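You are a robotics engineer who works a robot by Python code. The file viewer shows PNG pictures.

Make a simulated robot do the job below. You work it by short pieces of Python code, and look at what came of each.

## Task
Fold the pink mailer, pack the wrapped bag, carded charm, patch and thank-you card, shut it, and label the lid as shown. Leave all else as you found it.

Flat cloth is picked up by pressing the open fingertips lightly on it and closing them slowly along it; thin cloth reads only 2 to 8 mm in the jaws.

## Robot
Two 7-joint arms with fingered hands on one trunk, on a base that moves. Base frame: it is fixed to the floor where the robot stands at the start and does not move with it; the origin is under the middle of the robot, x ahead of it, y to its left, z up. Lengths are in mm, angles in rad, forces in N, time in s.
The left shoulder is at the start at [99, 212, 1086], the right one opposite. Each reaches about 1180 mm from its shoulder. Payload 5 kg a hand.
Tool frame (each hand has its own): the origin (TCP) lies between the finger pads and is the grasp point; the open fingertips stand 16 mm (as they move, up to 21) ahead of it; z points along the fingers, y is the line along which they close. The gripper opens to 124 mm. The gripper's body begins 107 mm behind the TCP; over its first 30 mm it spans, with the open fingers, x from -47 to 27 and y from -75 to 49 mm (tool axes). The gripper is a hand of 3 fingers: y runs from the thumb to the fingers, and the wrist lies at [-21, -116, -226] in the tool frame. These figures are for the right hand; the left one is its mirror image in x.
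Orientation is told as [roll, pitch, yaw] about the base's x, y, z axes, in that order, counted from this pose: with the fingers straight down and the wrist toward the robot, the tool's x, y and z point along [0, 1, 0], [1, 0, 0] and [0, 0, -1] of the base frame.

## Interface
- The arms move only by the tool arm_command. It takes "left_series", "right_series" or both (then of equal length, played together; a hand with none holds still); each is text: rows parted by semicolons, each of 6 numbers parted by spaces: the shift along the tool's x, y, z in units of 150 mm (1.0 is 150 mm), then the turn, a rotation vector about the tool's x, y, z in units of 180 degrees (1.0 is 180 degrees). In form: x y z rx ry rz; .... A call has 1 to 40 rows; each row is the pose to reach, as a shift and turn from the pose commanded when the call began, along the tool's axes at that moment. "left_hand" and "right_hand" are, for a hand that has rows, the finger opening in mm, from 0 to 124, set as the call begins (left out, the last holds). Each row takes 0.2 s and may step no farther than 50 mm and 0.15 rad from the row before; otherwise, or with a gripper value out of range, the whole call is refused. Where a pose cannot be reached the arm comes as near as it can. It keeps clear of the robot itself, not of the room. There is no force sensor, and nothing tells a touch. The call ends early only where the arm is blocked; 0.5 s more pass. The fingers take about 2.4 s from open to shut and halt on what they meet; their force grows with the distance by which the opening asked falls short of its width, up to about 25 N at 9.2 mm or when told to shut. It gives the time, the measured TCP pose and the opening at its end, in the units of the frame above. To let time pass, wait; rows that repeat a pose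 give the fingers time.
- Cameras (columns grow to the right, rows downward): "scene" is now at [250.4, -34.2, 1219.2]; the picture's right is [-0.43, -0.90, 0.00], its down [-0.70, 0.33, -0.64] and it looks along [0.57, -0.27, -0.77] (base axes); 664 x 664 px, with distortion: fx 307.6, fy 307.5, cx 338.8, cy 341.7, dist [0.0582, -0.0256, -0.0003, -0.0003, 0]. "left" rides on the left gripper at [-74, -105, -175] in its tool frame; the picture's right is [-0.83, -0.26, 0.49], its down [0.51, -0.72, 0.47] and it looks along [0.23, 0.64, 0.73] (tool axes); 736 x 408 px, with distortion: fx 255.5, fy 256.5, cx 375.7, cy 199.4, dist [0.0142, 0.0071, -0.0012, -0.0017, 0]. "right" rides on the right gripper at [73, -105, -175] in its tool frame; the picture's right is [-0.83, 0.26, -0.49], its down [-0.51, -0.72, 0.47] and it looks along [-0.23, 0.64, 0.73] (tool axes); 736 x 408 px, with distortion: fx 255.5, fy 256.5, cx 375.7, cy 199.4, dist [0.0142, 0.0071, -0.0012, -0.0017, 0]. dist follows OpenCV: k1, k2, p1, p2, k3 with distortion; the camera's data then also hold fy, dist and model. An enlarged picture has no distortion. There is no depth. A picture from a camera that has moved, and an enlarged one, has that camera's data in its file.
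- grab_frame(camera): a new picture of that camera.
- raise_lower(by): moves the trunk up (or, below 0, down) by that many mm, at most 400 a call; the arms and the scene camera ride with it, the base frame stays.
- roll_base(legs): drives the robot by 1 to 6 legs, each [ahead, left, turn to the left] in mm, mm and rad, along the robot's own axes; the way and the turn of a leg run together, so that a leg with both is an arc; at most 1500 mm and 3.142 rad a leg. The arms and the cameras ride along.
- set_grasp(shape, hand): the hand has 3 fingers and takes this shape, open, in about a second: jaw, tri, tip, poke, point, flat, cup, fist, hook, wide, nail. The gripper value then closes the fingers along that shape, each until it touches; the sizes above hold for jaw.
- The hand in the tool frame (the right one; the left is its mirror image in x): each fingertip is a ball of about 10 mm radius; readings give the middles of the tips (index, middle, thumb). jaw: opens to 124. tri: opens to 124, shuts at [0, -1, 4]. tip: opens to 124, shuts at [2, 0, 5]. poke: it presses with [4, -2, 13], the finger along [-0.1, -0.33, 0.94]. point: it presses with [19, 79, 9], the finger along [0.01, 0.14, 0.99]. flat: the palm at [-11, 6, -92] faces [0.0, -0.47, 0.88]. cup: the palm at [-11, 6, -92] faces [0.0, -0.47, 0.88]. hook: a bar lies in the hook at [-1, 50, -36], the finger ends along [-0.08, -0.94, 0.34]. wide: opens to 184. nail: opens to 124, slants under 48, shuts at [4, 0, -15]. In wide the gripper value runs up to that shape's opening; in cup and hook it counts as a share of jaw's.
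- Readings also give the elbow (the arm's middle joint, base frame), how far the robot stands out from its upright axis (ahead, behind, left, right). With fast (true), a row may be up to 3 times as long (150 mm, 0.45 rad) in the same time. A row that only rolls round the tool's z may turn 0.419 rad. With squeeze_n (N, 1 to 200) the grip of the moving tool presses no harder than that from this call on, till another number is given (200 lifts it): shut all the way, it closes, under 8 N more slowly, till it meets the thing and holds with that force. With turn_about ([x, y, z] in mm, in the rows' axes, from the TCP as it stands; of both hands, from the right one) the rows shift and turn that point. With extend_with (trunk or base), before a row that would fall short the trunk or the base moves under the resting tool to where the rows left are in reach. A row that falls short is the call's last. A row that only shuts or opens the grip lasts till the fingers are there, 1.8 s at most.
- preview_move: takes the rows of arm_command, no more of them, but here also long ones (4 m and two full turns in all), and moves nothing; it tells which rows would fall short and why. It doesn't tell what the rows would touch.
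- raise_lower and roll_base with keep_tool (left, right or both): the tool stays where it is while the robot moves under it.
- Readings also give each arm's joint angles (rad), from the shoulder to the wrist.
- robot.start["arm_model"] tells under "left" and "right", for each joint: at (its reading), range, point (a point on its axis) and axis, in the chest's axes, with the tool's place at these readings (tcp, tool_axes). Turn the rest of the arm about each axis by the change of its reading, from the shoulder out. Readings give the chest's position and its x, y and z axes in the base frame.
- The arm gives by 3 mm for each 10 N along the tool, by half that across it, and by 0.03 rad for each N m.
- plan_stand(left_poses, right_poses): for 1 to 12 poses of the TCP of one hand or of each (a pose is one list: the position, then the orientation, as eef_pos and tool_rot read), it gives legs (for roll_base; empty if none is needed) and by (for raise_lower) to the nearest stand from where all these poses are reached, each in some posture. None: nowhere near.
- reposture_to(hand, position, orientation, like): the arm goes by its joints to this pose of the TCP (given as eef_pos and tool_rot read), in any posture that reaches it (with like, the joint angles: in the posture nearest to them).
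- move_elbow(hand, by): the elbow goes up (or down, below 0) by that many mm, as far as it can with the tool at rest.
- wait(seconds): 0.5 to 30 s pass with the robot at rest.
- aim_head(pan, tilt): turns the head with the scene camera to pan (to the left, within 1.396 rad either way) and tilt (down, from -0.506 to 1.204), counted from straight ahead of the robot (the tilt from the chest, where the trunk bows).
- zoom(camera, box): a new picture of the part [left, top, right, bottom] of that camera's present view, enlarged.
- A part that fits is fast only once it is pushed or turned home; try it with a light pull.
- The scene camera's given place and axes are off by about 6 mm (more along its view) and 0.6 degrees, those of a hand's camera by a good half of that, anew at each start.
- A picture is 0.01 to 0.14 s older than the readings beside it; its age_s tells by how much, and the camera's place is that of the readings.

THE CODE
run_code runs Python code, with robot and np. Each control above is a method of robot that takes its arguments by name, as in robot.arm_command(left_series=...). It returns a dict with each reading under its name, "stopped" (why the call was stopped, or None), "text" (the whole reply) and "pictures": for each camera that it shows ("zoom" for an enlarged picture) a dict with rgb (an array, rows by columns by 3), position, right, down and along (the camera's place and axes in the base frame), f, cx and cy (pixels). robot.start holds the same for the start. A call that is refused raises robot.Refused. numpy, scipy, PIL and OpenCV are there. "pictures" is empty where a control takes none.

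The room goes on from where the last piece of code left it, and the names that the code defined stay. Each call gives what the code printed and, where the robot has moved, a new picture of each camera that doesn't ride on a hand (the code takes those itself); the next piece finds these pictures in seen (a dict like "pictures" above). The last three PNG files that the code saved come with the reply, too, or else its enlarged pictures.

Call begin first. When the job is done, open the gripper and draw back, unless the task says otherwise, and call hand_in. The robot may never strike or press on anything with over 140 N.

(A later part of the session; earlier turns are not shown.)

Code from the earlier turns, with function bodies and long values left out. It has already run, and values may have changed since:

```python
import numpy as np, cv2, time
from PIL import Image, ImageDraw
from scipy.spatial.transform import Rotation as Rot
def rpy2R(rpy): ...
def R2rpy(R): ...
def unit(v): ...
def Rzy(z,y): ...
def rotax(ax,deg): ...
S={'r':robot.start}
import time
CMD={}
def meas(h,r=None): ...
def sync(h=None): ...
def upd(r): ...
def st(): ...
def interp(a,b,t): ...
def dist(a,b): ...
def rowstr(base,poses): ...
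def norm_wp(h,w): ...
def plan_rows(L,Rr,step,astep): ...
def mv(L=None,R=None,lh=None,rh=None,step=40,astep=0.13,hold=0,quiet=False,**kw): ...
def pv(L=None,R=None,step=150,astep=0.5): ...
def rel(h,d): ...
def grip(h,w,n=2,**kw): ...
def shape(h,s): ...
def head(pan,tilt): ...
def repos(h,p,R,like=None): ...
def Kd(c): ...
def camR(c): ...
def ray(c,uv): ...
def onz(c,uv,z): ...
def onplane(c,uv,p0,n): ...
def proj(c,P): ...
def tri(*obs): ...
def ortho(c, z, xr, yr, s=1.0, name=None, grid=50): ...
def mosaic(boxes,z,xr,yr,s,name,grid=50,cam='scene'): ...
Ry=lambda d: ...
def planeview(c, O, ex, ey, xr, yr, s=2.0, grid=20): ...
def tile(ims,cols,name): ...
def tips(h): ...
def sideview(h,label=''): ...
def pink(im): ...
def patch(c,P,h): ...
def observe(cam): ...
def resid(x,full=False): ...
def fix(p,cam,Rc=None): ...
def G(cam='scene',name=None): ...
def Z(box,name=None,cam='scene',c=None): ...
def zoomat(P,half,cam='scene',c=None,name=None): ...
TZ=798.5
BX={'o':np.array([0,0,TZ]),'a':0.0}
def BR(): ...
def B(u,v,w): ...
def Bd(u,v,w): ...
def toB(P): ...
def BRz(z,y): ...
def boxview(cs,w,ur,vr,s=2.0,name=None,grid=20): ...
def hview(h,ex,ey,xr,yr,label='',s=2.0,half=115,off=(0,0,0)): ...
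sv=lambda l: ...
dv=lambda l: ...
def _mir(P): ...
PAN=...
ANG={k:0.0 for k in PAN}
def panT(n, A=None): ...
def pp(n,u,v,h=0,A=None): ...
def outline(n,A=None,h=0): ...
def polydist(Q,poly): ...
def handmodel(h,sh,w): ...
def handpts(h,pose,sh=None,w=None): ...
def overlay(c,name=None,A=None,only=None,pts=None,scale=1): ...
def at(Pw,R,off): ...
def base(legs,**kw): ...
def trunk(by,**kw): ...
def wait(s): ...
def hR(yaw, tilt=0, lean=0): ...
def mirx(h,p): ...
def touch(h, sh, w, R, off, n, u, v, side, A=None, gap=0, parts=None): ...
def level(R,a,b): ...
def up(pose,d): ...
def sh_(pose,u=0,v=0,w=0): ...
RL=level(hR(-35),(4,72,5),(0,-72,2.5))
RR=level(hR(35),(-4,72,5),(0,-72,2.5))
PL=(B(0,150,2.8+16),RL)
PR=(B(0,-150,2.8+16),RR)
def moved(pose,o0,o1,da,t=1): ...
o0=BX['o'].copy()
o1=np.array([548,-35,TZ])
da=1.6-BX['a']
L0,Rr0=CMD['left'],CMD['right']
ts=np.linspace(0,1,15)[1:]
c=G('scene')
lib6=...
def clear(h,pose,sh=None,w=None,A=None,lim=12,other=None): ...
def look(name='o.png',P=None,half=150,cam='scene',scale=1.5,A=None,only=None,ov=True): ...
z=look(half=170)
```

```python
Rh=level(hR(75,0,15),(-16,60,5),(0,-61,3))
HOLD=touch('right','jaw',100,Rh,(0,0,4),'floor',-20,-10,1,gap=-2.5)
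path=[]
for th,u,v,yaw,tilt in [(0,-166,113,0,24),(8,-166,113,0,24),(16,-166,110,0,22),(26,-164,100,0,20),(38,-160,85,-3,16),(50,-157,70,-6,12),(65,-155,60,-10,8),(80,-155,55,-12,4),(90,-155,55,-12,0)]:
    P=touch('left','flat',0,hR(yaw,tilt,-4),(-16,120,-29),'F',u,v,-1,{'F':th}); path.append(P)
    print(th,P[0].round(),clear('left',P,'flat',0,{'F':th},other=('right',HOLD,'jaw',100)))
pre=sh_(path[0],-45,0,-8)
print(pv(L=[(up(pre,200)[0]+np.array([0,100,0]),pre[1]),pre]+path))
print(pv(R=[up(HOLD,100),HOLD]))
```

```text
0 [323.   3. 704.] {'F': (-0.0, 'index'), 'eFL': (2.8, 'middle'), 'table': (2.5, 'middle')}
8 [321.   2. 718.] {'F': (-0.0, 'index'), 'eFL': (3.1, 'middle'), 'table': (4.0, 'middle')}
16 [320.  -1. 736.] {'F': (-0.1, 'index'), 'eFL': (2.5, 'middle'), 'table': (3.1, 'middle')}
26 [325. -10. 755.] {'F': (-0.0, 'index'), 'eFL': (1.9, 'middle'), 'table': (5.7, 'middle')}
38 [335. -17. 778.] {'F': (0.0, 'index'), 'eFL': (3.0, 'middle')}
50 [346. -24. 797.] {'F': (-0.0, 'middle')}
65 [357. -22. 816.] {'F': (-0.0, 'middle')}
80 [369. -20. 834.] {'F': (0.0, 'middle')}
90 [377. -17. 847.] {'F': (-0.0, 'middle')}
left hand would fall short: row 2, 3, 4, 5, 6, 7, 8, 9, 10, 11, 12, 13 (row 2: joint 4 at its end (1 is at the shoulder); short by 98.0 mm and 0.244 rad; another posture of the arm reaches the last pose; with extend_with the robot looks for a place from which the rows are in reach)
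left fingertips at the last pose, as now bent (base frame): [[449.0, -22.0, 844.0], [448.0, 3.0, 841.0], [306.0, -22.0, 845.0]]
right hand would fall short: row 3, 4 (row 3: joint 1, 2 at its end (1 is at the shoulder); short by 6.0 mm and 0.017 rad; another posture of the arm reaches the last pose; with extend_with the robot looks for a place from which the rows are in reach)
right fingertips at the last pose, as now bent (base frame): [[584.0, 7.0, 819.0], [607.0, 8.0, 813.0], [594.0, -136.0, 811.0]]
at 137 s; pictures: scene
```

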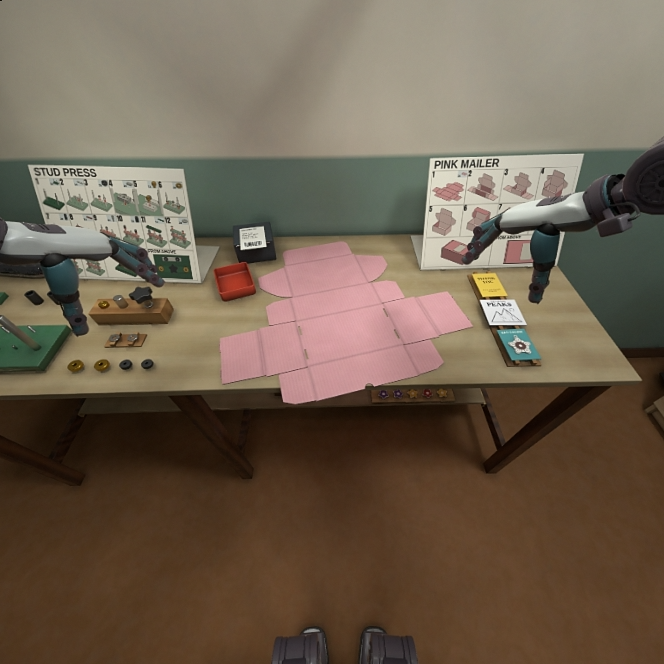

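```python
lib7=r'''
from scipy.optimize import least_squares
AM={h:{k:np.array(v) for k,v in robot.start['arm_model'][h].items()} for h in ('left','right')}
def _rod(a,t):
    x,y,z=a; c=np.cos(t); s=np.sin(t); C=1-c
    return np.array([[c+x*x*C,x*y*C-z*s,x*z*C+y*s],[y*x*C+z*s,c+y*y*C,y*z*C-x*s],[z*x*C-y*s,z*y*C+x*s,c+z*z*C]])
def chest(dx=(0,0,0),dyaw=0):
    r=S['r']; p=np.array(r['chest position']); R=np.array(r['chest axes']).T
    b=np.array(list(r['robot x, y, heading'][:2])+[0]); Rz=rotax([0,0,1],dyaw)
    return b+Rz@(p-b)+np.array(dx,float),Rz@R
def fk(h,q,ch=None):
    m=AM[h]; R=np.eye(3); t=np.zeros(3); pts=[]; axs=[]
    for i in range(7):
        a=m['axis'][i]/np.linalg.norm(m['axis'][i]); p=m['point'][i]
        pts.append(R@p+t); axs.append(R@a)
        Ri=_rod(a,q[i]-m['at'][i]); t=t+R@(p-Ri@p); R=R@Ri
    cp,cR=ch or chest()
    return cp+cR@(R@m['tcp']+t), cR@R@m['tool_axes'].T, cp+np.array(pts)@cR.T, np.array(axs)@cR.T
def ik(h,pose,q0,ch=None,it=60,pull=0.08):
    ch=ch or chest(); lo,hi=AM[h]['range'].T; mid=(lo+hi)/2; half=(hi-lo)/2; q=np.clip(np.array(q0,float),lo+.01,hi-.01)
    for k in range(it):
        p,R,pts,axs=fk(h,q,ch)
        e=np.concatenate([(pose[0]-p)/300,Rot.from_matrix(pose[1]@R.T).as_rotvec()])
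        J=np.vstack([np.cross(axs,p-pts).T/300,axs.T]); Jp=J.T@np.linalg.inv(J@J.T+1e-3*np.eye(6))
        x=(q-mid)/half; g=-(x**7)/half*(pull*6 if k<it-8 else 0)
        dq=Jp@e+(np.eye(7)-Jp@J)@g; dq*=min(1,0.35/(np.abs(dq).max()+1e-9)); q=np.clip(q+dq,lo,hi)
    p,R,pts,_=fk(h,q,ch)
    err=np.linalg.norm(p-pose[0])+300*Rot.from_matrix(pose[1]@R.T).magnitude()
    return q,err,np.minimum(q-lo,hi-q).min(),pts[3]
def postures(h,poses,ch=None,n=14,show=True,seed=0):
    rng=np.random.default_rng(seed); lo,hi=AM[h]['range'].T; out=[]
    for k in range(n):
        q0=S['r'][h+'_joint angles'] if k==0 else lo+(hi-lo)*(0.15+0.7*rng.random(7))
        q,e,m,el=ik(h,poses[0],q0,ch)
        if e>2 or any(np.abs(q-o[1]).max()<0.35 for o in out): continue
        qq=q; mm=m; ee=e
        for P in poses[1:]:
            qq,e,m,_=ik(h,P,qq,ch,it=20); mm=min(mm,m); ee=max(ee,e)
        out.append((mm if ee<3 else -ee/100,q,el,k))
    out.sort(key=lambda o:-o[0])
    if show:
        for o in out: print(h,'margin %.2f'%o[0],'q',o[1].round(2),'elbow',o[2].round(),'(present)' if o[3]==0 else '')
    return out
'''
open('/workdir/lib7.py','w').write(lib7); exec(lib7)
for h in ('left','right'):
    p,R,pts,_=fk(h,S['r'][h+'_joint angles']); print(p-meas(h)[0],pts.round())
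t0=time.time()
for dx in [(0,0,0),(-100,-100,0)]:
    print(dx); postures('left',[pre]+path[::2],chest(dx)); postures('right',[HOLD],chest(dx))
print(time.time()-t0); st()
```

```text
[-1.272 -0.062  0.575] [[ -61.   98. 1282.]
 [ -61.  182. 1282.]
 [ -53.  325. 1273.]
 [   2.  656. 1251.]
 [ 141.  610. 1253.]
 [ 393.  448. 1261.]
 [ 422.  430. 1218.]]
[-0.094  0.702  0.304] [[ -61. -158. 1282.]
 [ -61. -242. 1282.]
 [ -14. -369. 1330.]
 [ 128. -656. 1431.]
 [ 253. -599. 1381.]
 [ 465. -424. 1261.]
 [ 492. -404. 1218.]]
(0, 0, 0)
left margin 0.15 q [ 0.17  0.43 -0.97  2.16 -0.99 -1.34  1.39] elbow [-147.  353.  842.] (present)
left margin 0.15 q [-0.14  0.14 -0.63  2.16 -1.09 -0.96  1.14] elbow [-282.  227.  858.] 
left margin 0.00 q [ 0.18  0.43 -0.98  2.16  2.16  1.35 -1.75] elbow [-143.  355.  842.] 
right margin 0.70 q [ 1.81  0.52 -1.87  1.28 -0.79  0.96  2.01] elbow [ 363. -450. 1199.] 
right margin 0.59 q [ 1.3   0.44 -0.95  1.28  1.62 -1.42 -0.92] elbow [ 297. -421. 1018.] 
right margin 0.57 q [ 1.28  0.43 -0.91  1.28 -1.55  1.44  2.22] elbow [ 295. -417. 1012.] 
right margin 0.10 q [ 1.04  0.04 -0.18  1.28  0.93 -1.91 -1.07] elbow [ 250. -256.  917.] 
(-100, -100, 0)
left margin 0.26 q [ 0.38  0.65 -0.94  2.15 -0.7  -1.3   1.48] elbow [-151.  350.  884.] (present)
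left margin 0.26 q [-0.02  0.16 -0.37  2.15 -0.74 -0.85  0.92] elbow [-328.  143.  836.] 
left margin -0.77 q [ 0.42  0.68 -0.99  2.15  2.45  1.33 -1.62] elbow [-135.  358.  890.] 
right margin 0.56 q [ 1.75  0.16 -1.79  0.71 -0.74  1.16  1.9 ] elbow [ 303. -382. 1166.] 
right margin 0.55 q [ 1.57  0.15 -1.24  0.71  1.86 -1.33 -1.13] elbow [ 282. -378. 1102.] 
right margin 0.49 q [ 1.47  0.09 -0.9   0.71 -1.62  1.45  2.03] elbow [ 267. -357. 1066.] 
right margin 0.48 q [ 1.45  0.08 -0.85  0.71  1.47 -1.47 -1.12] elbow [ 265. -353. 1062.] 
right margin 0.27 q [ 1.34 -0.13 -0.15  0.71  0.78 -1.71 -1.23] elbow [ 240. -274. 1027.] 
2.33978009223938
left p [ 483.6  364.7 1037.3] z [ 0.02 -0.01 -1.  ] y [ 0.84 -0.55  0.02] w 119.3 jaw err [-0.2 -0.2  2.5] 0.4 elb [   2.  657. 1248.] q [ 1.14  1.48 -0.74  2.08  1.52 -0.93 -0.01]
right p [ 549.  -336.3 1037.5] z [ 0.02  0.01 -1.  ] y [0.8  0.59 0.02] w 117.2 jaw err [-3.2 -1.4  1.7] 0.2 elb [ 131. -657. 1429.] q [-0.37  2.06  0.53  2.    1.7  -0.5   0.1 ]
clock 135.2 base [-121.1, -27.0, -0.004] trunk [-473.0, 91.0]
at 137 s; pictures: none, as the robot has not moved
```

```python
base([[-40,-60,0]])
Pr=(HOLD[0]+np.array([-30,-120,220]),HOLD[1])
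q,e,m,el=ik('right',Pr,[1.3,0.44,-0.95,1.28,1.62,-1.42,-0.92]); print(q,e,m,el)
repos('right',*Pr,like=q)
Pl=(pre[0]+np.array([0,120,200]),pre[1])
q,e,m,el=ik('left',Pl,[0.38,0.65,-0.94,2.15,-0.7,-1.3,1.48]); print(q,e,m,el)
repos('left',*Pl,like=q)
st()
print(pv(L=[pre]+path))
print(pv(R=[up(HOLD,100),HOLD]))
```

```text
[ 1.671  0.641 -1.155  1.413  1.967 -1.462 -0.784] 4.237206928273345e-13 0.545612752184232 [ 287.454 -561.245 1173.645]
[ 0.132  0.782 -0.538  2.513 -0.483 -1.451  1.164] 132.3052792898649 0.0 [-167.234  447.034  932.726]
Traceback (most recent call last):
  File "code26", line 8, in <module>
    repos('left',*Pl,like=q)
    ~~~~~^^^^^^^^^^^^^^^^^^^
Refused: it found no way there; nothing moved
at 150 s; pictures: scene
```

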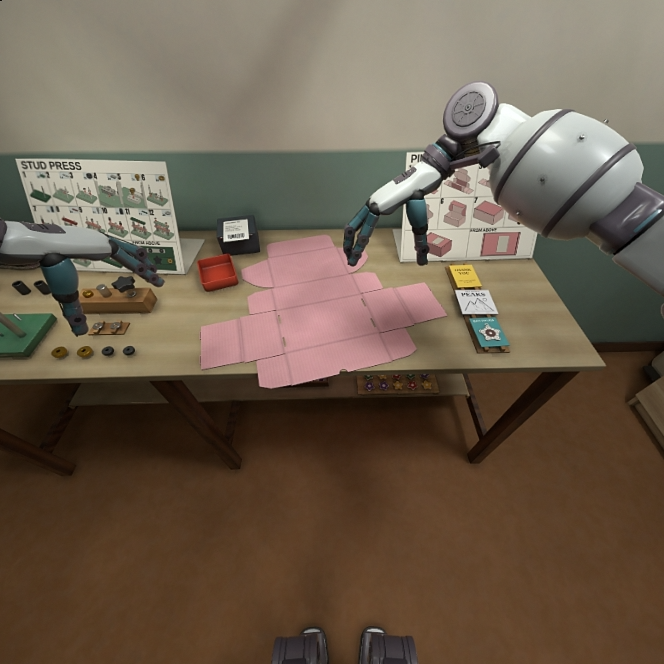

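```python
st()
w1=(np.array([400,120,900.]),hR(-15,10)); w2=(pre[0]+np.array([10,0,70]),pre[1])
print(pre[0])
print(pv(L=[w1,w2,pre]+path))
print(pv(R=[up(HOLD,100),HOLD]))
o=postures('left',[w1,w2,pre]+path)
```

```text
left p [ 441.5  305.6 1037.3] z [ 0.02 -0.01 -1.  ] y [ 0.84 -0.55  0.02] w 119.3 jaw err [-0.2 -0.3  0.3] 0.0 elb [ -36.  597. 1250.] q [ 1.14  1.48 -0.73  2.08  1.52 -0.93 -0.01]
right p [ 564.7 -184.2 1036.6] z [-0.25  0.04 -0.97] y [-0.01  1.    0.04] w 117.2 jaw err [0. 0. 0.] 0.0 elb [ 287. -559. 1163.] q [ 1.64  0.63 -1.1   1.41  1.94 -1.49 -0.77]
clock 149.4 base [-162.3, -92.4, -0.007] trunk [-472.0, 92.0]
[279.489  -9.623 696.283]
every row is in reach
left fingertips at the last pose, as now bent (base frame): [[451.0, -21.0, 843.0], [449.0, 4.0, 841.0], [307.0, -21.0, 845.0]]
every row is in reach
right fingertips at the last pose, as now bent (base frame): [[585.0, 10.0, 818.0], [608.0, 11.0, 812.0], [596.0, -133.0, 811.0]]
left margin 0.09 q [ 1.52  1.17 -1.59  2.43  0.29 -1.28  1.5 ] elbow [  97.  549. 1182.] 
left margin 0.09 q [ 0.97  1.09 -0.97  2.43  0.28 -1.35  1.24] elbow [  47.  535. 1083.] (present)
left margin 0.09 q [ 0.54  0.79 -0.43  2.43  0.23 -1.46  0.83] elbow [-22. 453. 941.] 
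left margin 0.09 q [ 0.39  0.26 -0.08  2.43  0.1  -1.56  0.26] elbow [-76. 245. 817.] 
left margin -0.85 q [ 1.05  1.12 -1.06  2.43 -2.86  1.34 -1.86] elbow [  55.  539. 1100.]
at 152 s; pictures: scene
```

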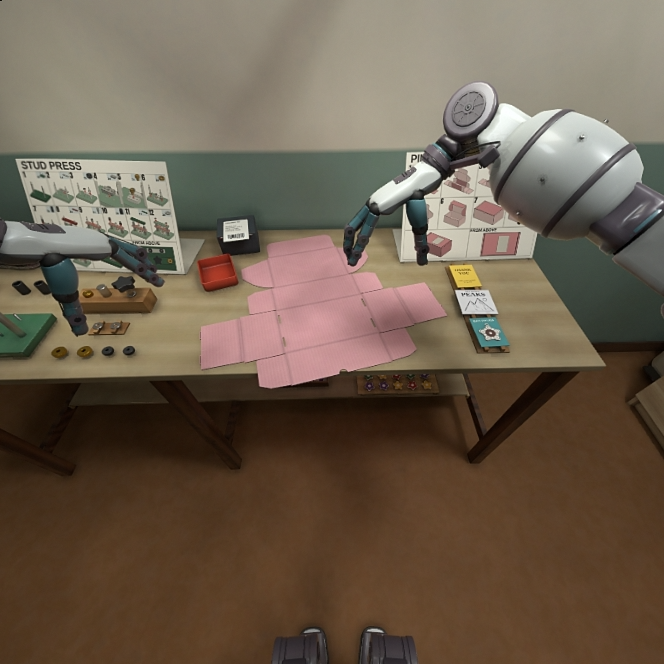

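```python
lib8=r'''
def pathclear(h,wps,sh=None,w=None,A=None,lim=8,other=None,start=True):
    rows=plan_rows(wps if h=='left' else None,wps if h=='right' else None,12,0.08)[h]; out={}
    for i,P in enumerate(rows):
        for k,v in clear(h,P,sh,w,A,lim,other).items():
            if k not in out or v[0]<out[k][0]: out[k]=v+('%d/%d'%(i+1,len(rows)),)
    return out
def M(h,wps,w=None,**kw):
    return mv(L=wps,lh=w,**kw) if h=='left' else mv(R=wps,rh=w,**kw)
def PV(h,wps):
    t=(pv(L=wps) if h=='left' else pv(R=wps)).split('\n')[0]; return t
def oth(h): return (h,CMD[h],S['r'][h+'_shape'],S['r'][h+'_width'])
'''
open('/workdir/lib8.py','w').write(lib8); exec(lib8)
print(pathclear('left',[w1,w2,pre],'flat',0))
mv(R=[up(HOLD,100),up(HOLD,12)],rh=100); mv(R=[HOLD],step=5)
shape('left','flat'); print(S['r']['left_fingertips'])
mv(L=[w1,w2,pre]); st()
print(toB(tips('left')),toB(tips('right')))
z=look(P=B(-100,50,0),half=90)
```

```text
{}
!! off right [1.2 4.2 4.7] 0.3
[[-14.7, 111.2, -21.6], [15.2, 127.3, -18.0], [-58.5, 64.9, -56.7]]
left p [281.   -9.2 696.6] z [ 0.41  0.05 -0.91] y [0.88 0.25 0.41] w 0.2 flat err [1.5 0.4 0.3] 0.3 elb [-36. 397. 892.] q [ 0.54  0.68 -1.27  2.18 -0.75 -1.53  1.64]
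right p [596.7 -59.5 820.7] z [-0.25  0.04 -0.97] y [-0.01  1.    0.04] w 97.7 jaw err [1.4 3.8 4.6] 0.4 elb [ 313. -431. 1072.] q [ 1.48  0.35 -1.2   1.08  1.78 -1.29 -0.96]
clock 161.4 base [-162.3, -92.4, -0.007] trunk [-472.0, 92.0]
[[-211.607  113.097  -25.792]
 [-196.629  143.198  -26.642]
 [-268.902   79.896  -17.493]] [[-10.212  51.327  22.802]
 [ 11.744  46.434  17.488]
 [-33.697 -65.411  16.699]]
at 161 s; pictures: scene, o.png
```

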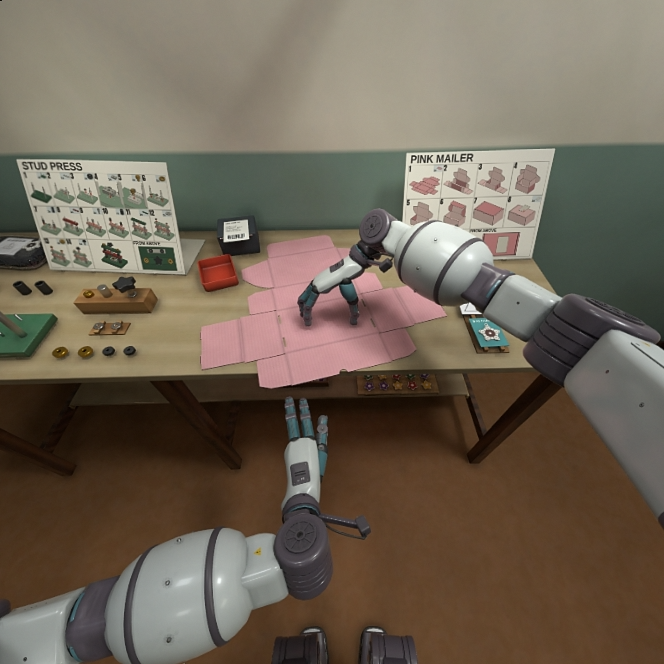

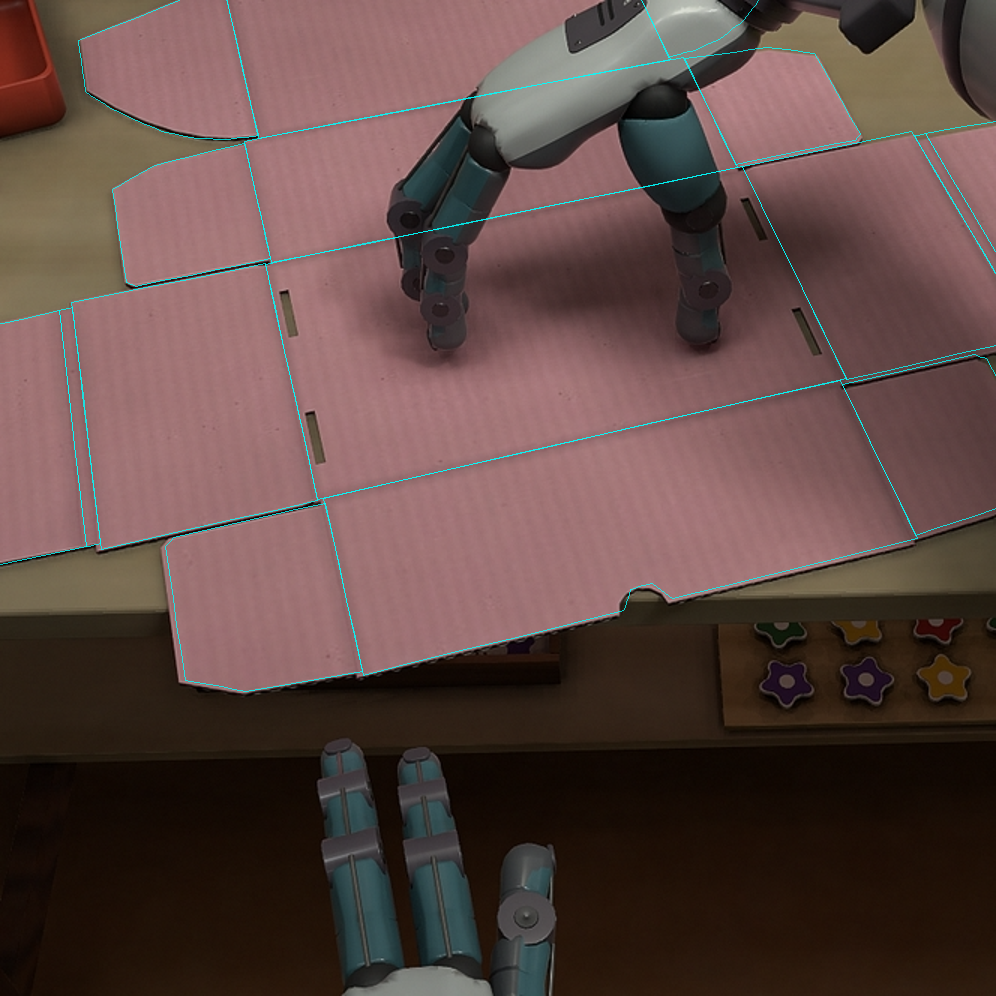

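```python
lib9=r'''
def handpts(h,pose,sh=None,w=None):
    cur=(sh is None or sh==S['r'][h+'_shape']) and (w is None or abs(w-S['r'][h+'_width'])<1.0 or S['r'][h+'_shape'] in('flat','point','poke'))
    sh=sh or S['r'][h+'_shape']; w=S['r'][h+'_width'] if w is None else w
    P,r,N=handmodel(h,sh,w)
    if cur:
        for k,t in zip(('index','middle','thumb'),S['r'][h+'_fingertips']):
            idx=[i for i,n in enumerate(N) if n==k]; d=np.array(t)-P[idx[-1]]
            if np.linalg.norm(d)>2.5:
                d=d*(1-2.0/np.linalg.norm(d)); P[idx]+=np.linspace(0,1,len(idx))[:,None]*d
    return pose[0]+P@pose[1].T,r,N
'''
open('/workdir/lib9.py','w').write(lib9); exec(lib9)
path=[]
for th,u,v,yaw,tilt in [(0,-162,108,0,24),(8,-162,108,0,24),(16,-162,106,0,22),(26,-161,100,0,20),(38,-160,90,-3,16),(50,-157,80,-6,12),(65,-155,70,-10,8),(80,-155,65,-12,4),(90,-155,65,-12,0)]:
    P=touch('left','flat',0,hR(yaw,tilt,0),(15,127,-18),'F',u,v,-1,{'F':th}); path.append(P)
    print(th,P[0].round(),clear('left',P,'flat',0,{'F':th},other=oth('right')))
mv(L=[sh_(path[0],-40,0,-7),sh_(path[0],0,0,-7)],step=15)
mv(L=path[:6],step=8); ANG['F']=50; st()
z=look(P=B(-60,0,0),half=110)
```

```text
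0 [325. -32. 702.] {'F': (-0.0, 'middle'), 'eFL': (9.4, 'middle'), 'table': (-0.9, 'middle')}
8 [322. -33. 717.] {'F': (-0.1, 'middle'), 'eFL': (9.6, 'middle'), 'table': (2.0, 'middle')}
16 [320. -36. 735.] {'F': (-0.2, 'middle'), 'eFL': (11.3, 'middle'), 'table': (3.7, 'middle')}
26 [323. -41. 757.] {'F': (-0.3, 'middle')}
38 [327. -44. 783.] {'F': (-0.0, 'middle')}
50 [336. -45. 805.] {'F': (0.0, 'middle')}
65 [350. -42. 827.] {'F': (0.0, 'middle')}
80 [366. -38. 846.] {'F': (-0.0, 'middle')}
90 [378. -34. 859.] {'F': (-0.0, 'middle')}
left p [338.5 -44.3 805.2] z [ 0.19  0.04 -0.98] y [0.96 0.17 0.2 ] w 0.2 flat err [2.5 0.6 0. ] 0.8 elb [ 50. 354. 888.] q [ 0.73  0.58 -1.09  2.33 -0.27 -1.73  1.27]
right p [597.4 -60.8 820.7] z [-0.25  0.04 -0.97] y [-0.02  1.    0.05] w 97.8 jaw err [2.1 2.5 4.6] 0.4 elb [ 311. -434. 1074.] q [ 1.48  0.35 -1.2   1.09  1.78 -1.29 -0.96]
clock 166.9 base [-162.3, -92.4, -0.007] trunk [-472.0, 92.0]
at 167 s; pictures: scene, o.png
```

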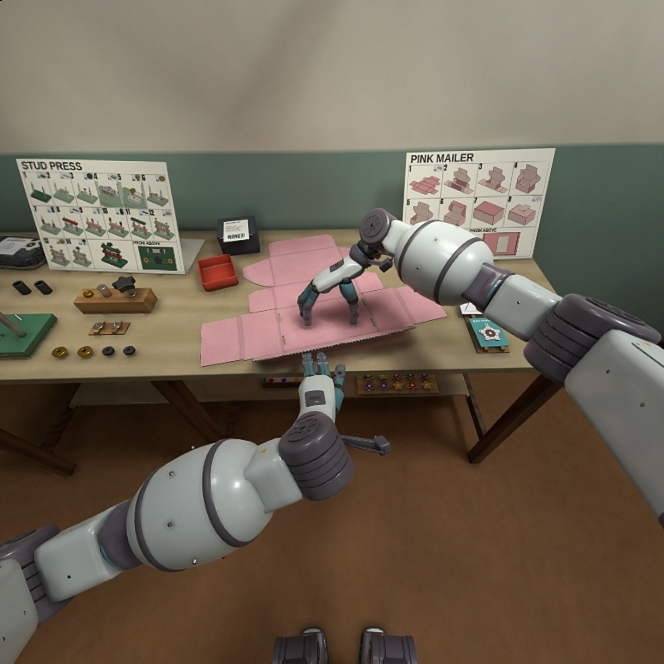

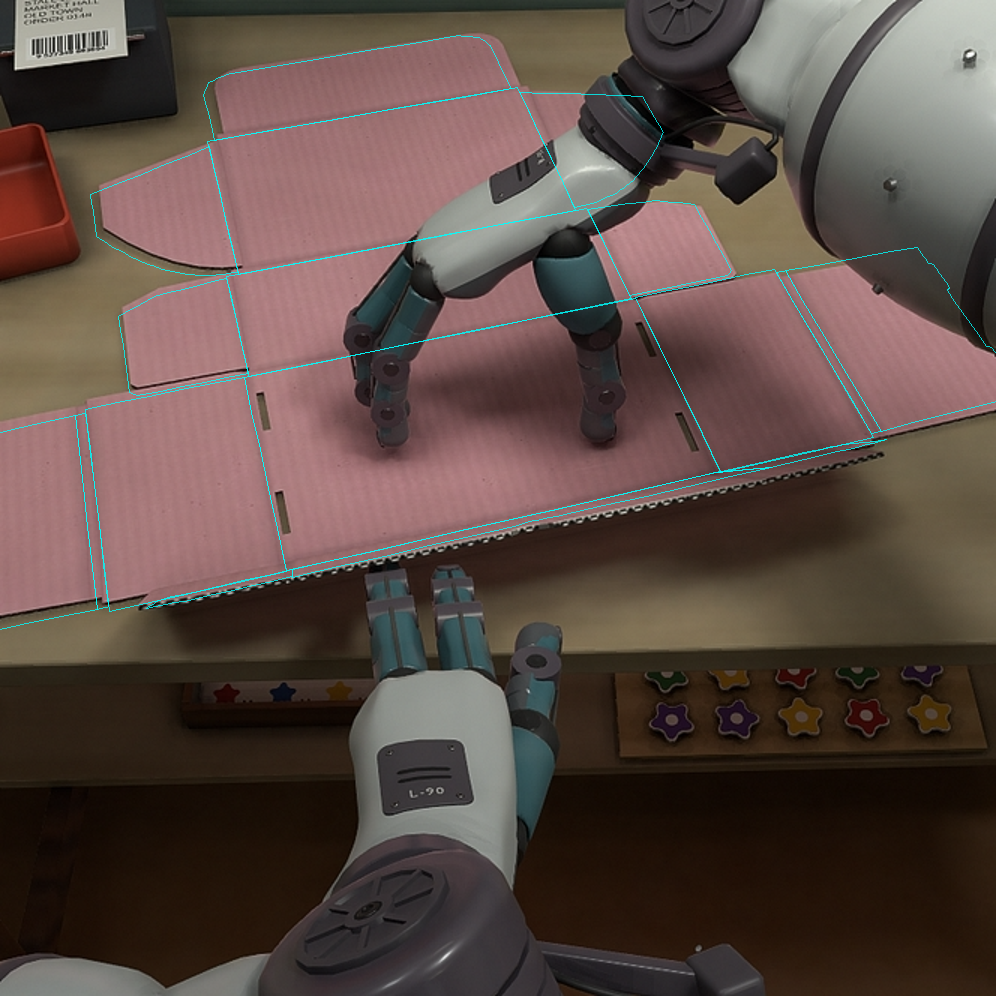

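```python
mv(L=path[6:],step=8,hold=3); ANG['F']=90
z1=look('o1.png',P=B(-60,0,0),half=130)
print(S['r']['left_fingertips'])
mv(L=[sh_(CMD['left'],-90,0,0)],step=15,hold=5)
z2=look('o2.png',P=B(-60,0,0),half=130)
```

```text
[[-15.7, 118.0, -29.7], [14.8, 131.3, -24.8], [-50.9, 69.1, -58.4]]
at 173 s; pictures: scene, o1.png, o2.png
```

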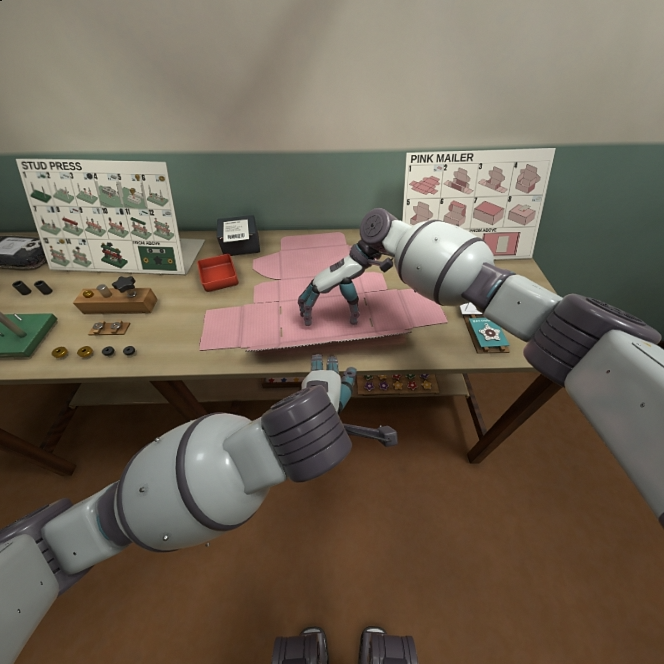

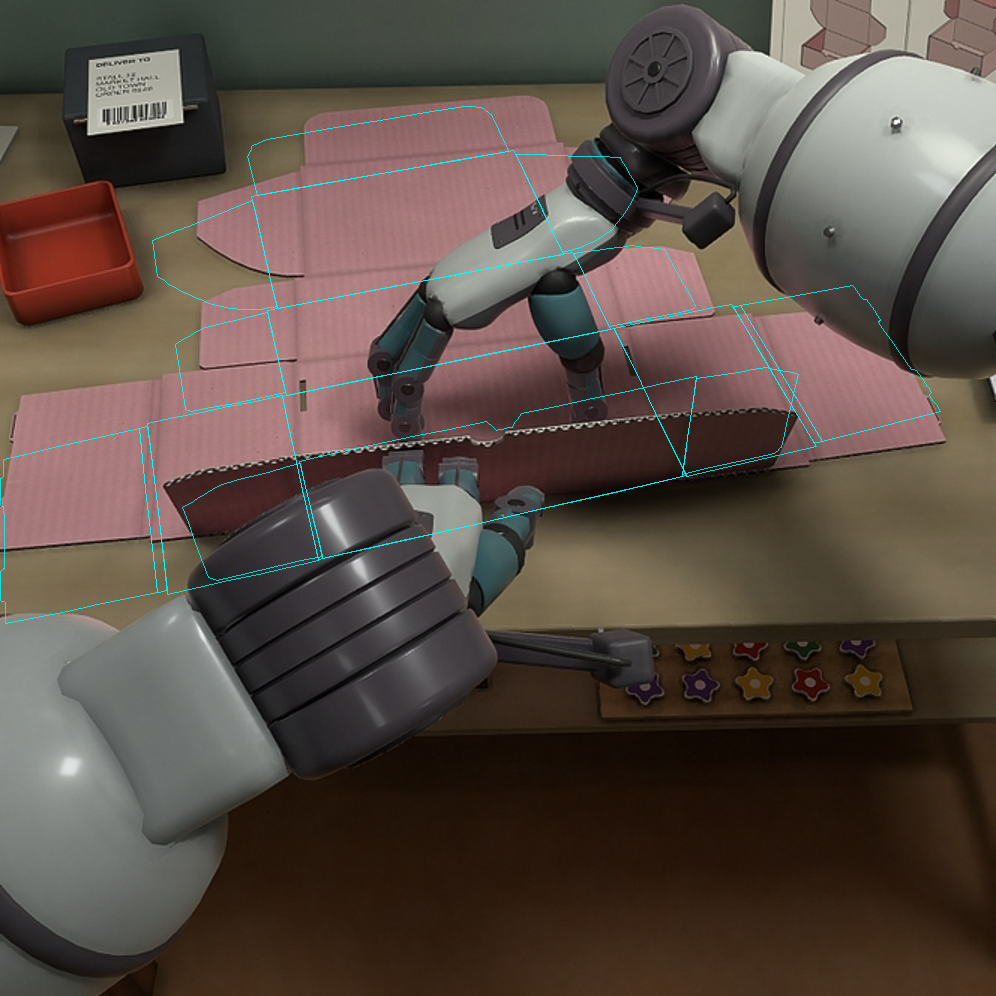

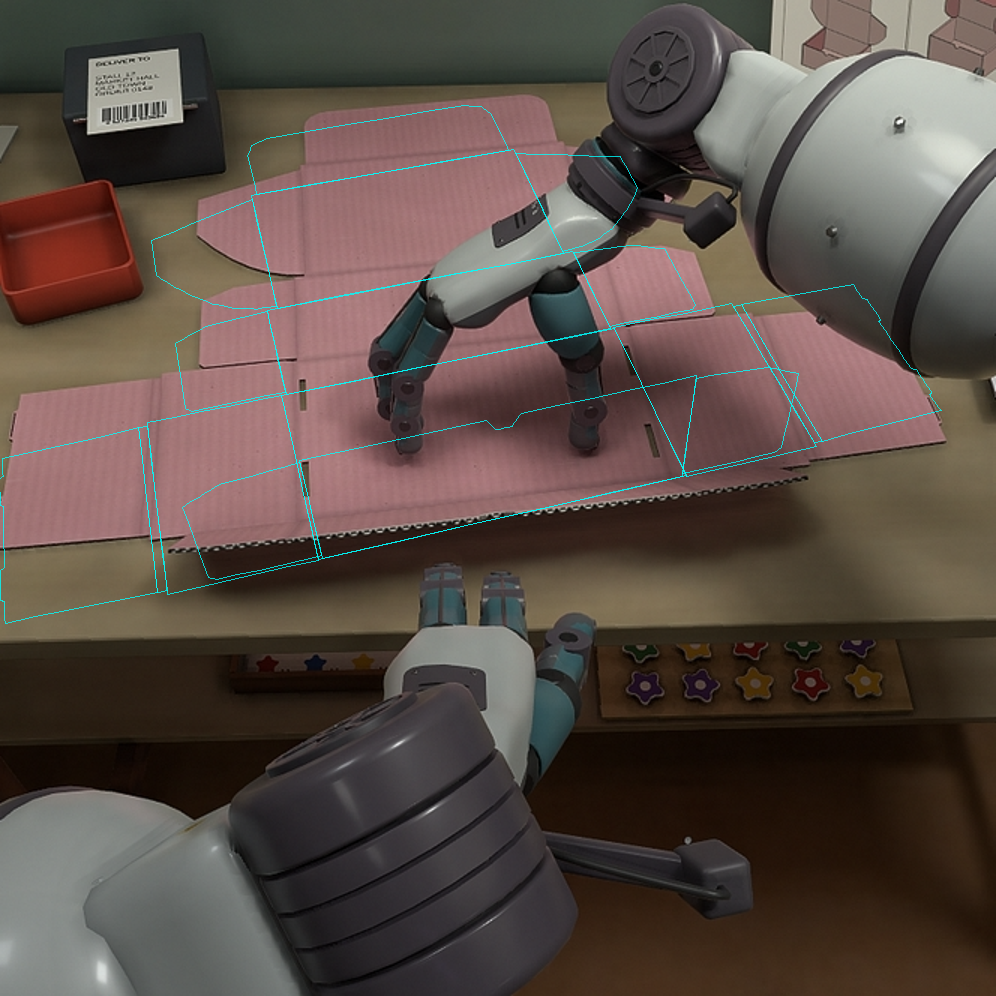

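```python
lib10=r'''
def fit(obs,free=(),pose=True,apply=True):
    # obs: (picture, panel, u, v, px, py, scale)
    o0=BX['o'].copy(); a0=BX['a']; A0=dict(ANG)
    def setx(x):
        if pose: BX['o']=o0+np.array([x[0],x[1],0]); BX['a']=a0+x[2]
        for k,v in zip(free,x[3:]): ANG[k]=A0[k]+v
    def f(x):
        setx(x); e=[]
        for c,n,u,v,px,py,s in obs:
            o,d=ray(c,((px+0.5)/s-0.5,(py+0.5)/s-0.5)); q=pp(n,u,v,1.3 if n=='floor' or all(abs(ANG[k])<1 for k in chain(n)) else 0)-o; e.append(q-d*(q@d))
        return np.concatenate(e+[x*1e-3])
    r=least_squares(f,np.zeros(3+len(free)),diff_step=None,x_scale=1.0); e=f(r.x)[:3*len(obs)].reshape(-1,3)
    print('o',BX['o'].round(1),'a %.2f'%BX['a'],{k:round(ANG[k],1) for k in free},'res',np.linalg.norm(e,axis=1).round(1))
    if not apply: BX['o']=o0; BX['a']=a0; ANG.update(A0)
def chain(n):
    out=[]
    while n and n!='floor': out.append(n); n=PAN[n][0]
    return out
def O(c,s,*items): return [(c,)+tuple(i)+(s,) for i in items]
'''
open('/workdir/lib10.py','w').write(lib10); exec(lib10)
com=[('iL',72,326.7,20,394),('iR',-72,-326.7,945,441),('wL',241,205,197,234),('wL',288,205,199,200),('floor',41,121.8,303,395)]
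fit(O(z1,1.5,*com,('eFL',-156.6,198.3,164,485),('eFR',-156.6,-198.3,797,412),('F',-165,0,487,442)),['F'])
fit(O(z2,1.5,*com,('floor',-41,-121.8,653,440),('eFL',-156.6,198.3,168,551),('eFR',-156.6,-198.3,808,479)),['F'])
wait(10)
z3=look('o.png',P=B(-60,0,0),half=130); print(toB(tips('right')))
```

```text
o [627.4 -44.9 798.5] a 7.85 {'F': np.float64(75.0)} res [1.5 0.5 0.7 0.7 0.4 1.  1.  0.2]
o [626.8 -44.8 798.5] a 7.77 {'F': np.float64(44.2)} res [1.1 0.7 0.4 0.3 0.5 0.9 0.4 0.3]
[[-34.055  45.986  23.284]
 [-11.174  45.69   17.087]
 [-40.147 -72.86   16.349]]
at 183 s; pictures: scene, o.png
```

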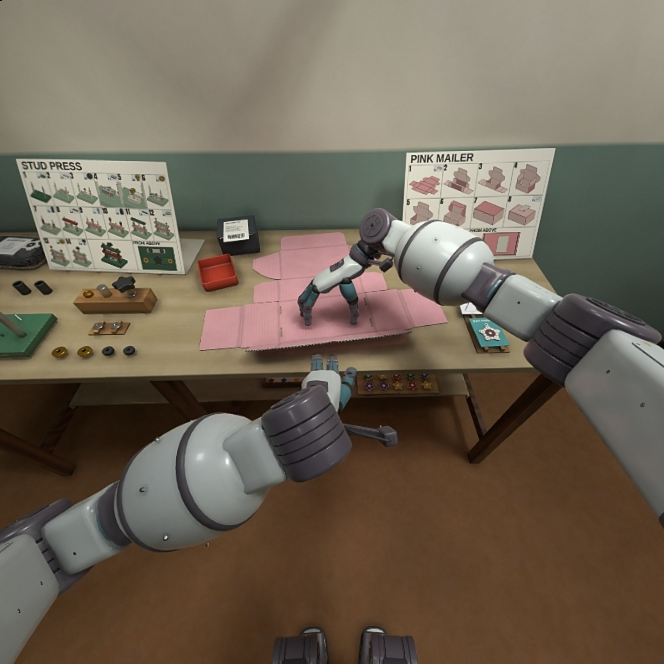

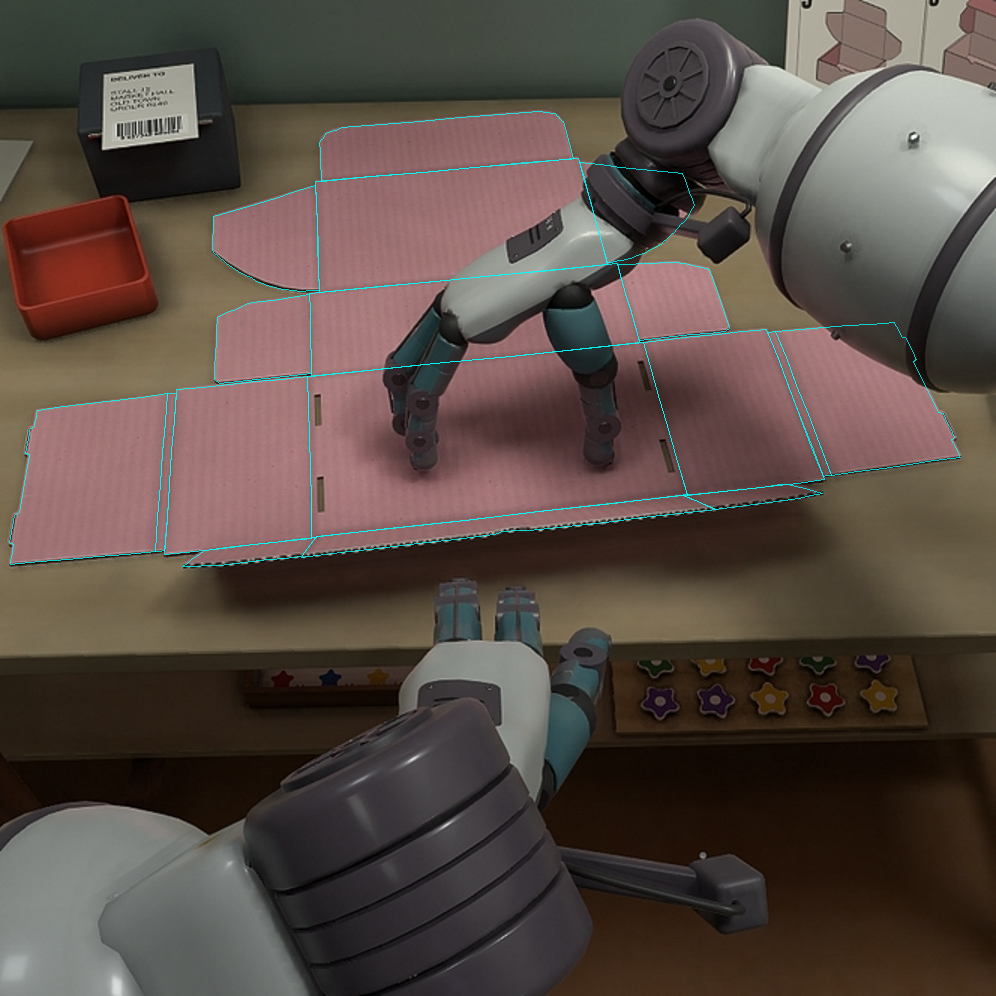

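```python
mv(R=[up(CMD['right'],25)],step=10)
grip('right',110)
tp=np.array(S['r']['right_fingertips']); print(tp)
Rh=level(hR(88,0,22),tp[1]+[0,0,1.0],tp[2])
HOLD=touch('right','jaw',None,Rh,(-8,0,4),'floor',-18,0,1,gap=-4)
print(toB(HOLD[0]),clear('right',HOLD,A={'F':128}),PV('right',[up(HOLD,20),HOLD]))
path=[]
for th,u,v,yaw,tilt in [(44,-157,15,-8,14),(60,-157,15,-8,10),(75,-157,15,-8,5),(90,-157,15,-8,0),(102,-157,15,-8,-5),(114,-157,15,-8,-10),(126,-157,15,-8,-15)]:
    P=touch('left','flat',0,hR(yaw,tilt,0),(15,130,-23),'F',u,v+12,-1,{'F':th}); path.append(P)
    print(th,P[0].round(),clear('left',P,'flat',0,{'F':th},other=('right',HOLD,'jaw',None)))
print(PV('left',[sh_(path[0],-30,0,0)]+path), pathclear('left',[sh_(path[0],-30,0,0),path[0]]))
```

```text
[[  9.2  63.7   4.9]
 [-14.5  64.    4.9]
 [  0.8 -66.    3.5]]
[-23.971  -0.196  16.779] {'floor': (-4.0, 'thumb'), 'F': (-4.7, 'index'), 'table': (-1.2, 'thumb')} every row is in reach
44 [360. -52. 791.] {'F': (-0.0, 'middle')}
60 [372. -50. 817.] {'F': (-0.0, 'middle')}
75 [386. -47. 839.] {'F': (0.0, 'middle')}
90 [404. -45. 856.] {'F': (0.0, 'middle')}
102 [419. -42. 868.] {'F': (-0.0, 'middle')}
114 [435. -40. 877.] {'F': (0.0, 'middle'), 'other': (28.7, 'middle', 'index')}
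126 [450. -38. 882.] {'F': (-0.0, 'middle'), 'other': (15.0, 'middle', 'index')}
every row is in reach {'F': (0.3, 'middle', '10/10')}
at 184 s; pictures: scene
```

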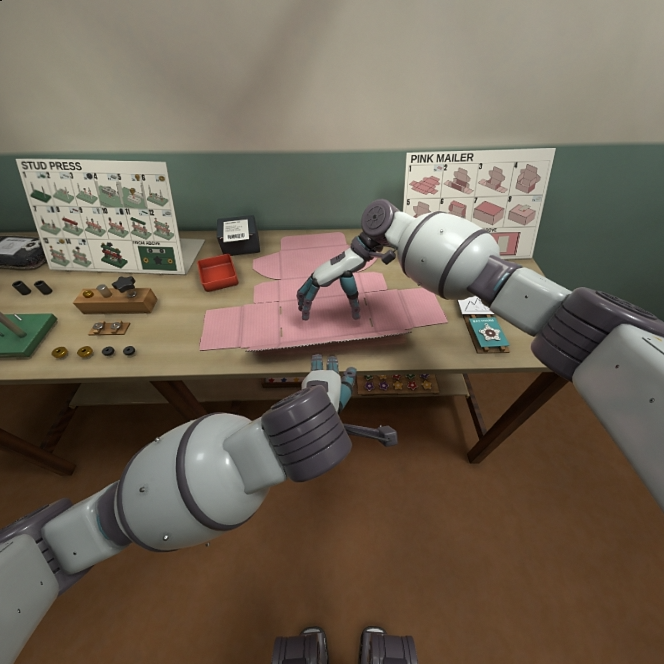

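```python
HOLD=sh_(HOLD,8,0,0)
mv(R=[up(HOLD,20)]); mv(R=[HOLD],step=5,hold=1); print(toB(tips('right')), meas('right')[0]-HOLD[0])
mv(L=[sh_(path[0],-30,0,0)]); mv(L=path[:4],step=8); ANG['F']=90
z1=look('o1.png',P=B(-40,0,0),half=130)
mv(L=path[4:],step=8,hold=3); ANG['F']=126
z2=look('o2.png',P=B(-40,0,0),half=130); print(toB(tips('right')),toB(tips('left')))
mv(L=[path[4],path[3],sh_(path[3],-50,0,0)],step=15,hold=3); ANG['F']=92
z3=look('o3.png',P=B(-40,0,0),half=130)
```

```text
!! off right [2.7 3.8 6.1] 0.2
[[-20.917  67.189  25.596]
 [  1.152  67.26   16.949]
 [-15.797 -63.142  16.346]] [2.728 3.816 6.121]
[[-21.961  66.809  25.718]
 [  0.336  68.293  16.773]
 [-18.087 -62.298  16.167]] [[ -56.224   -1.84    85.57 ]
 [ -39.667   27.978   77.615]
 [-100.752  -31.288  125.621]]
at 196 s; pictures: scene, o1.png, o2.png, o3.png
```

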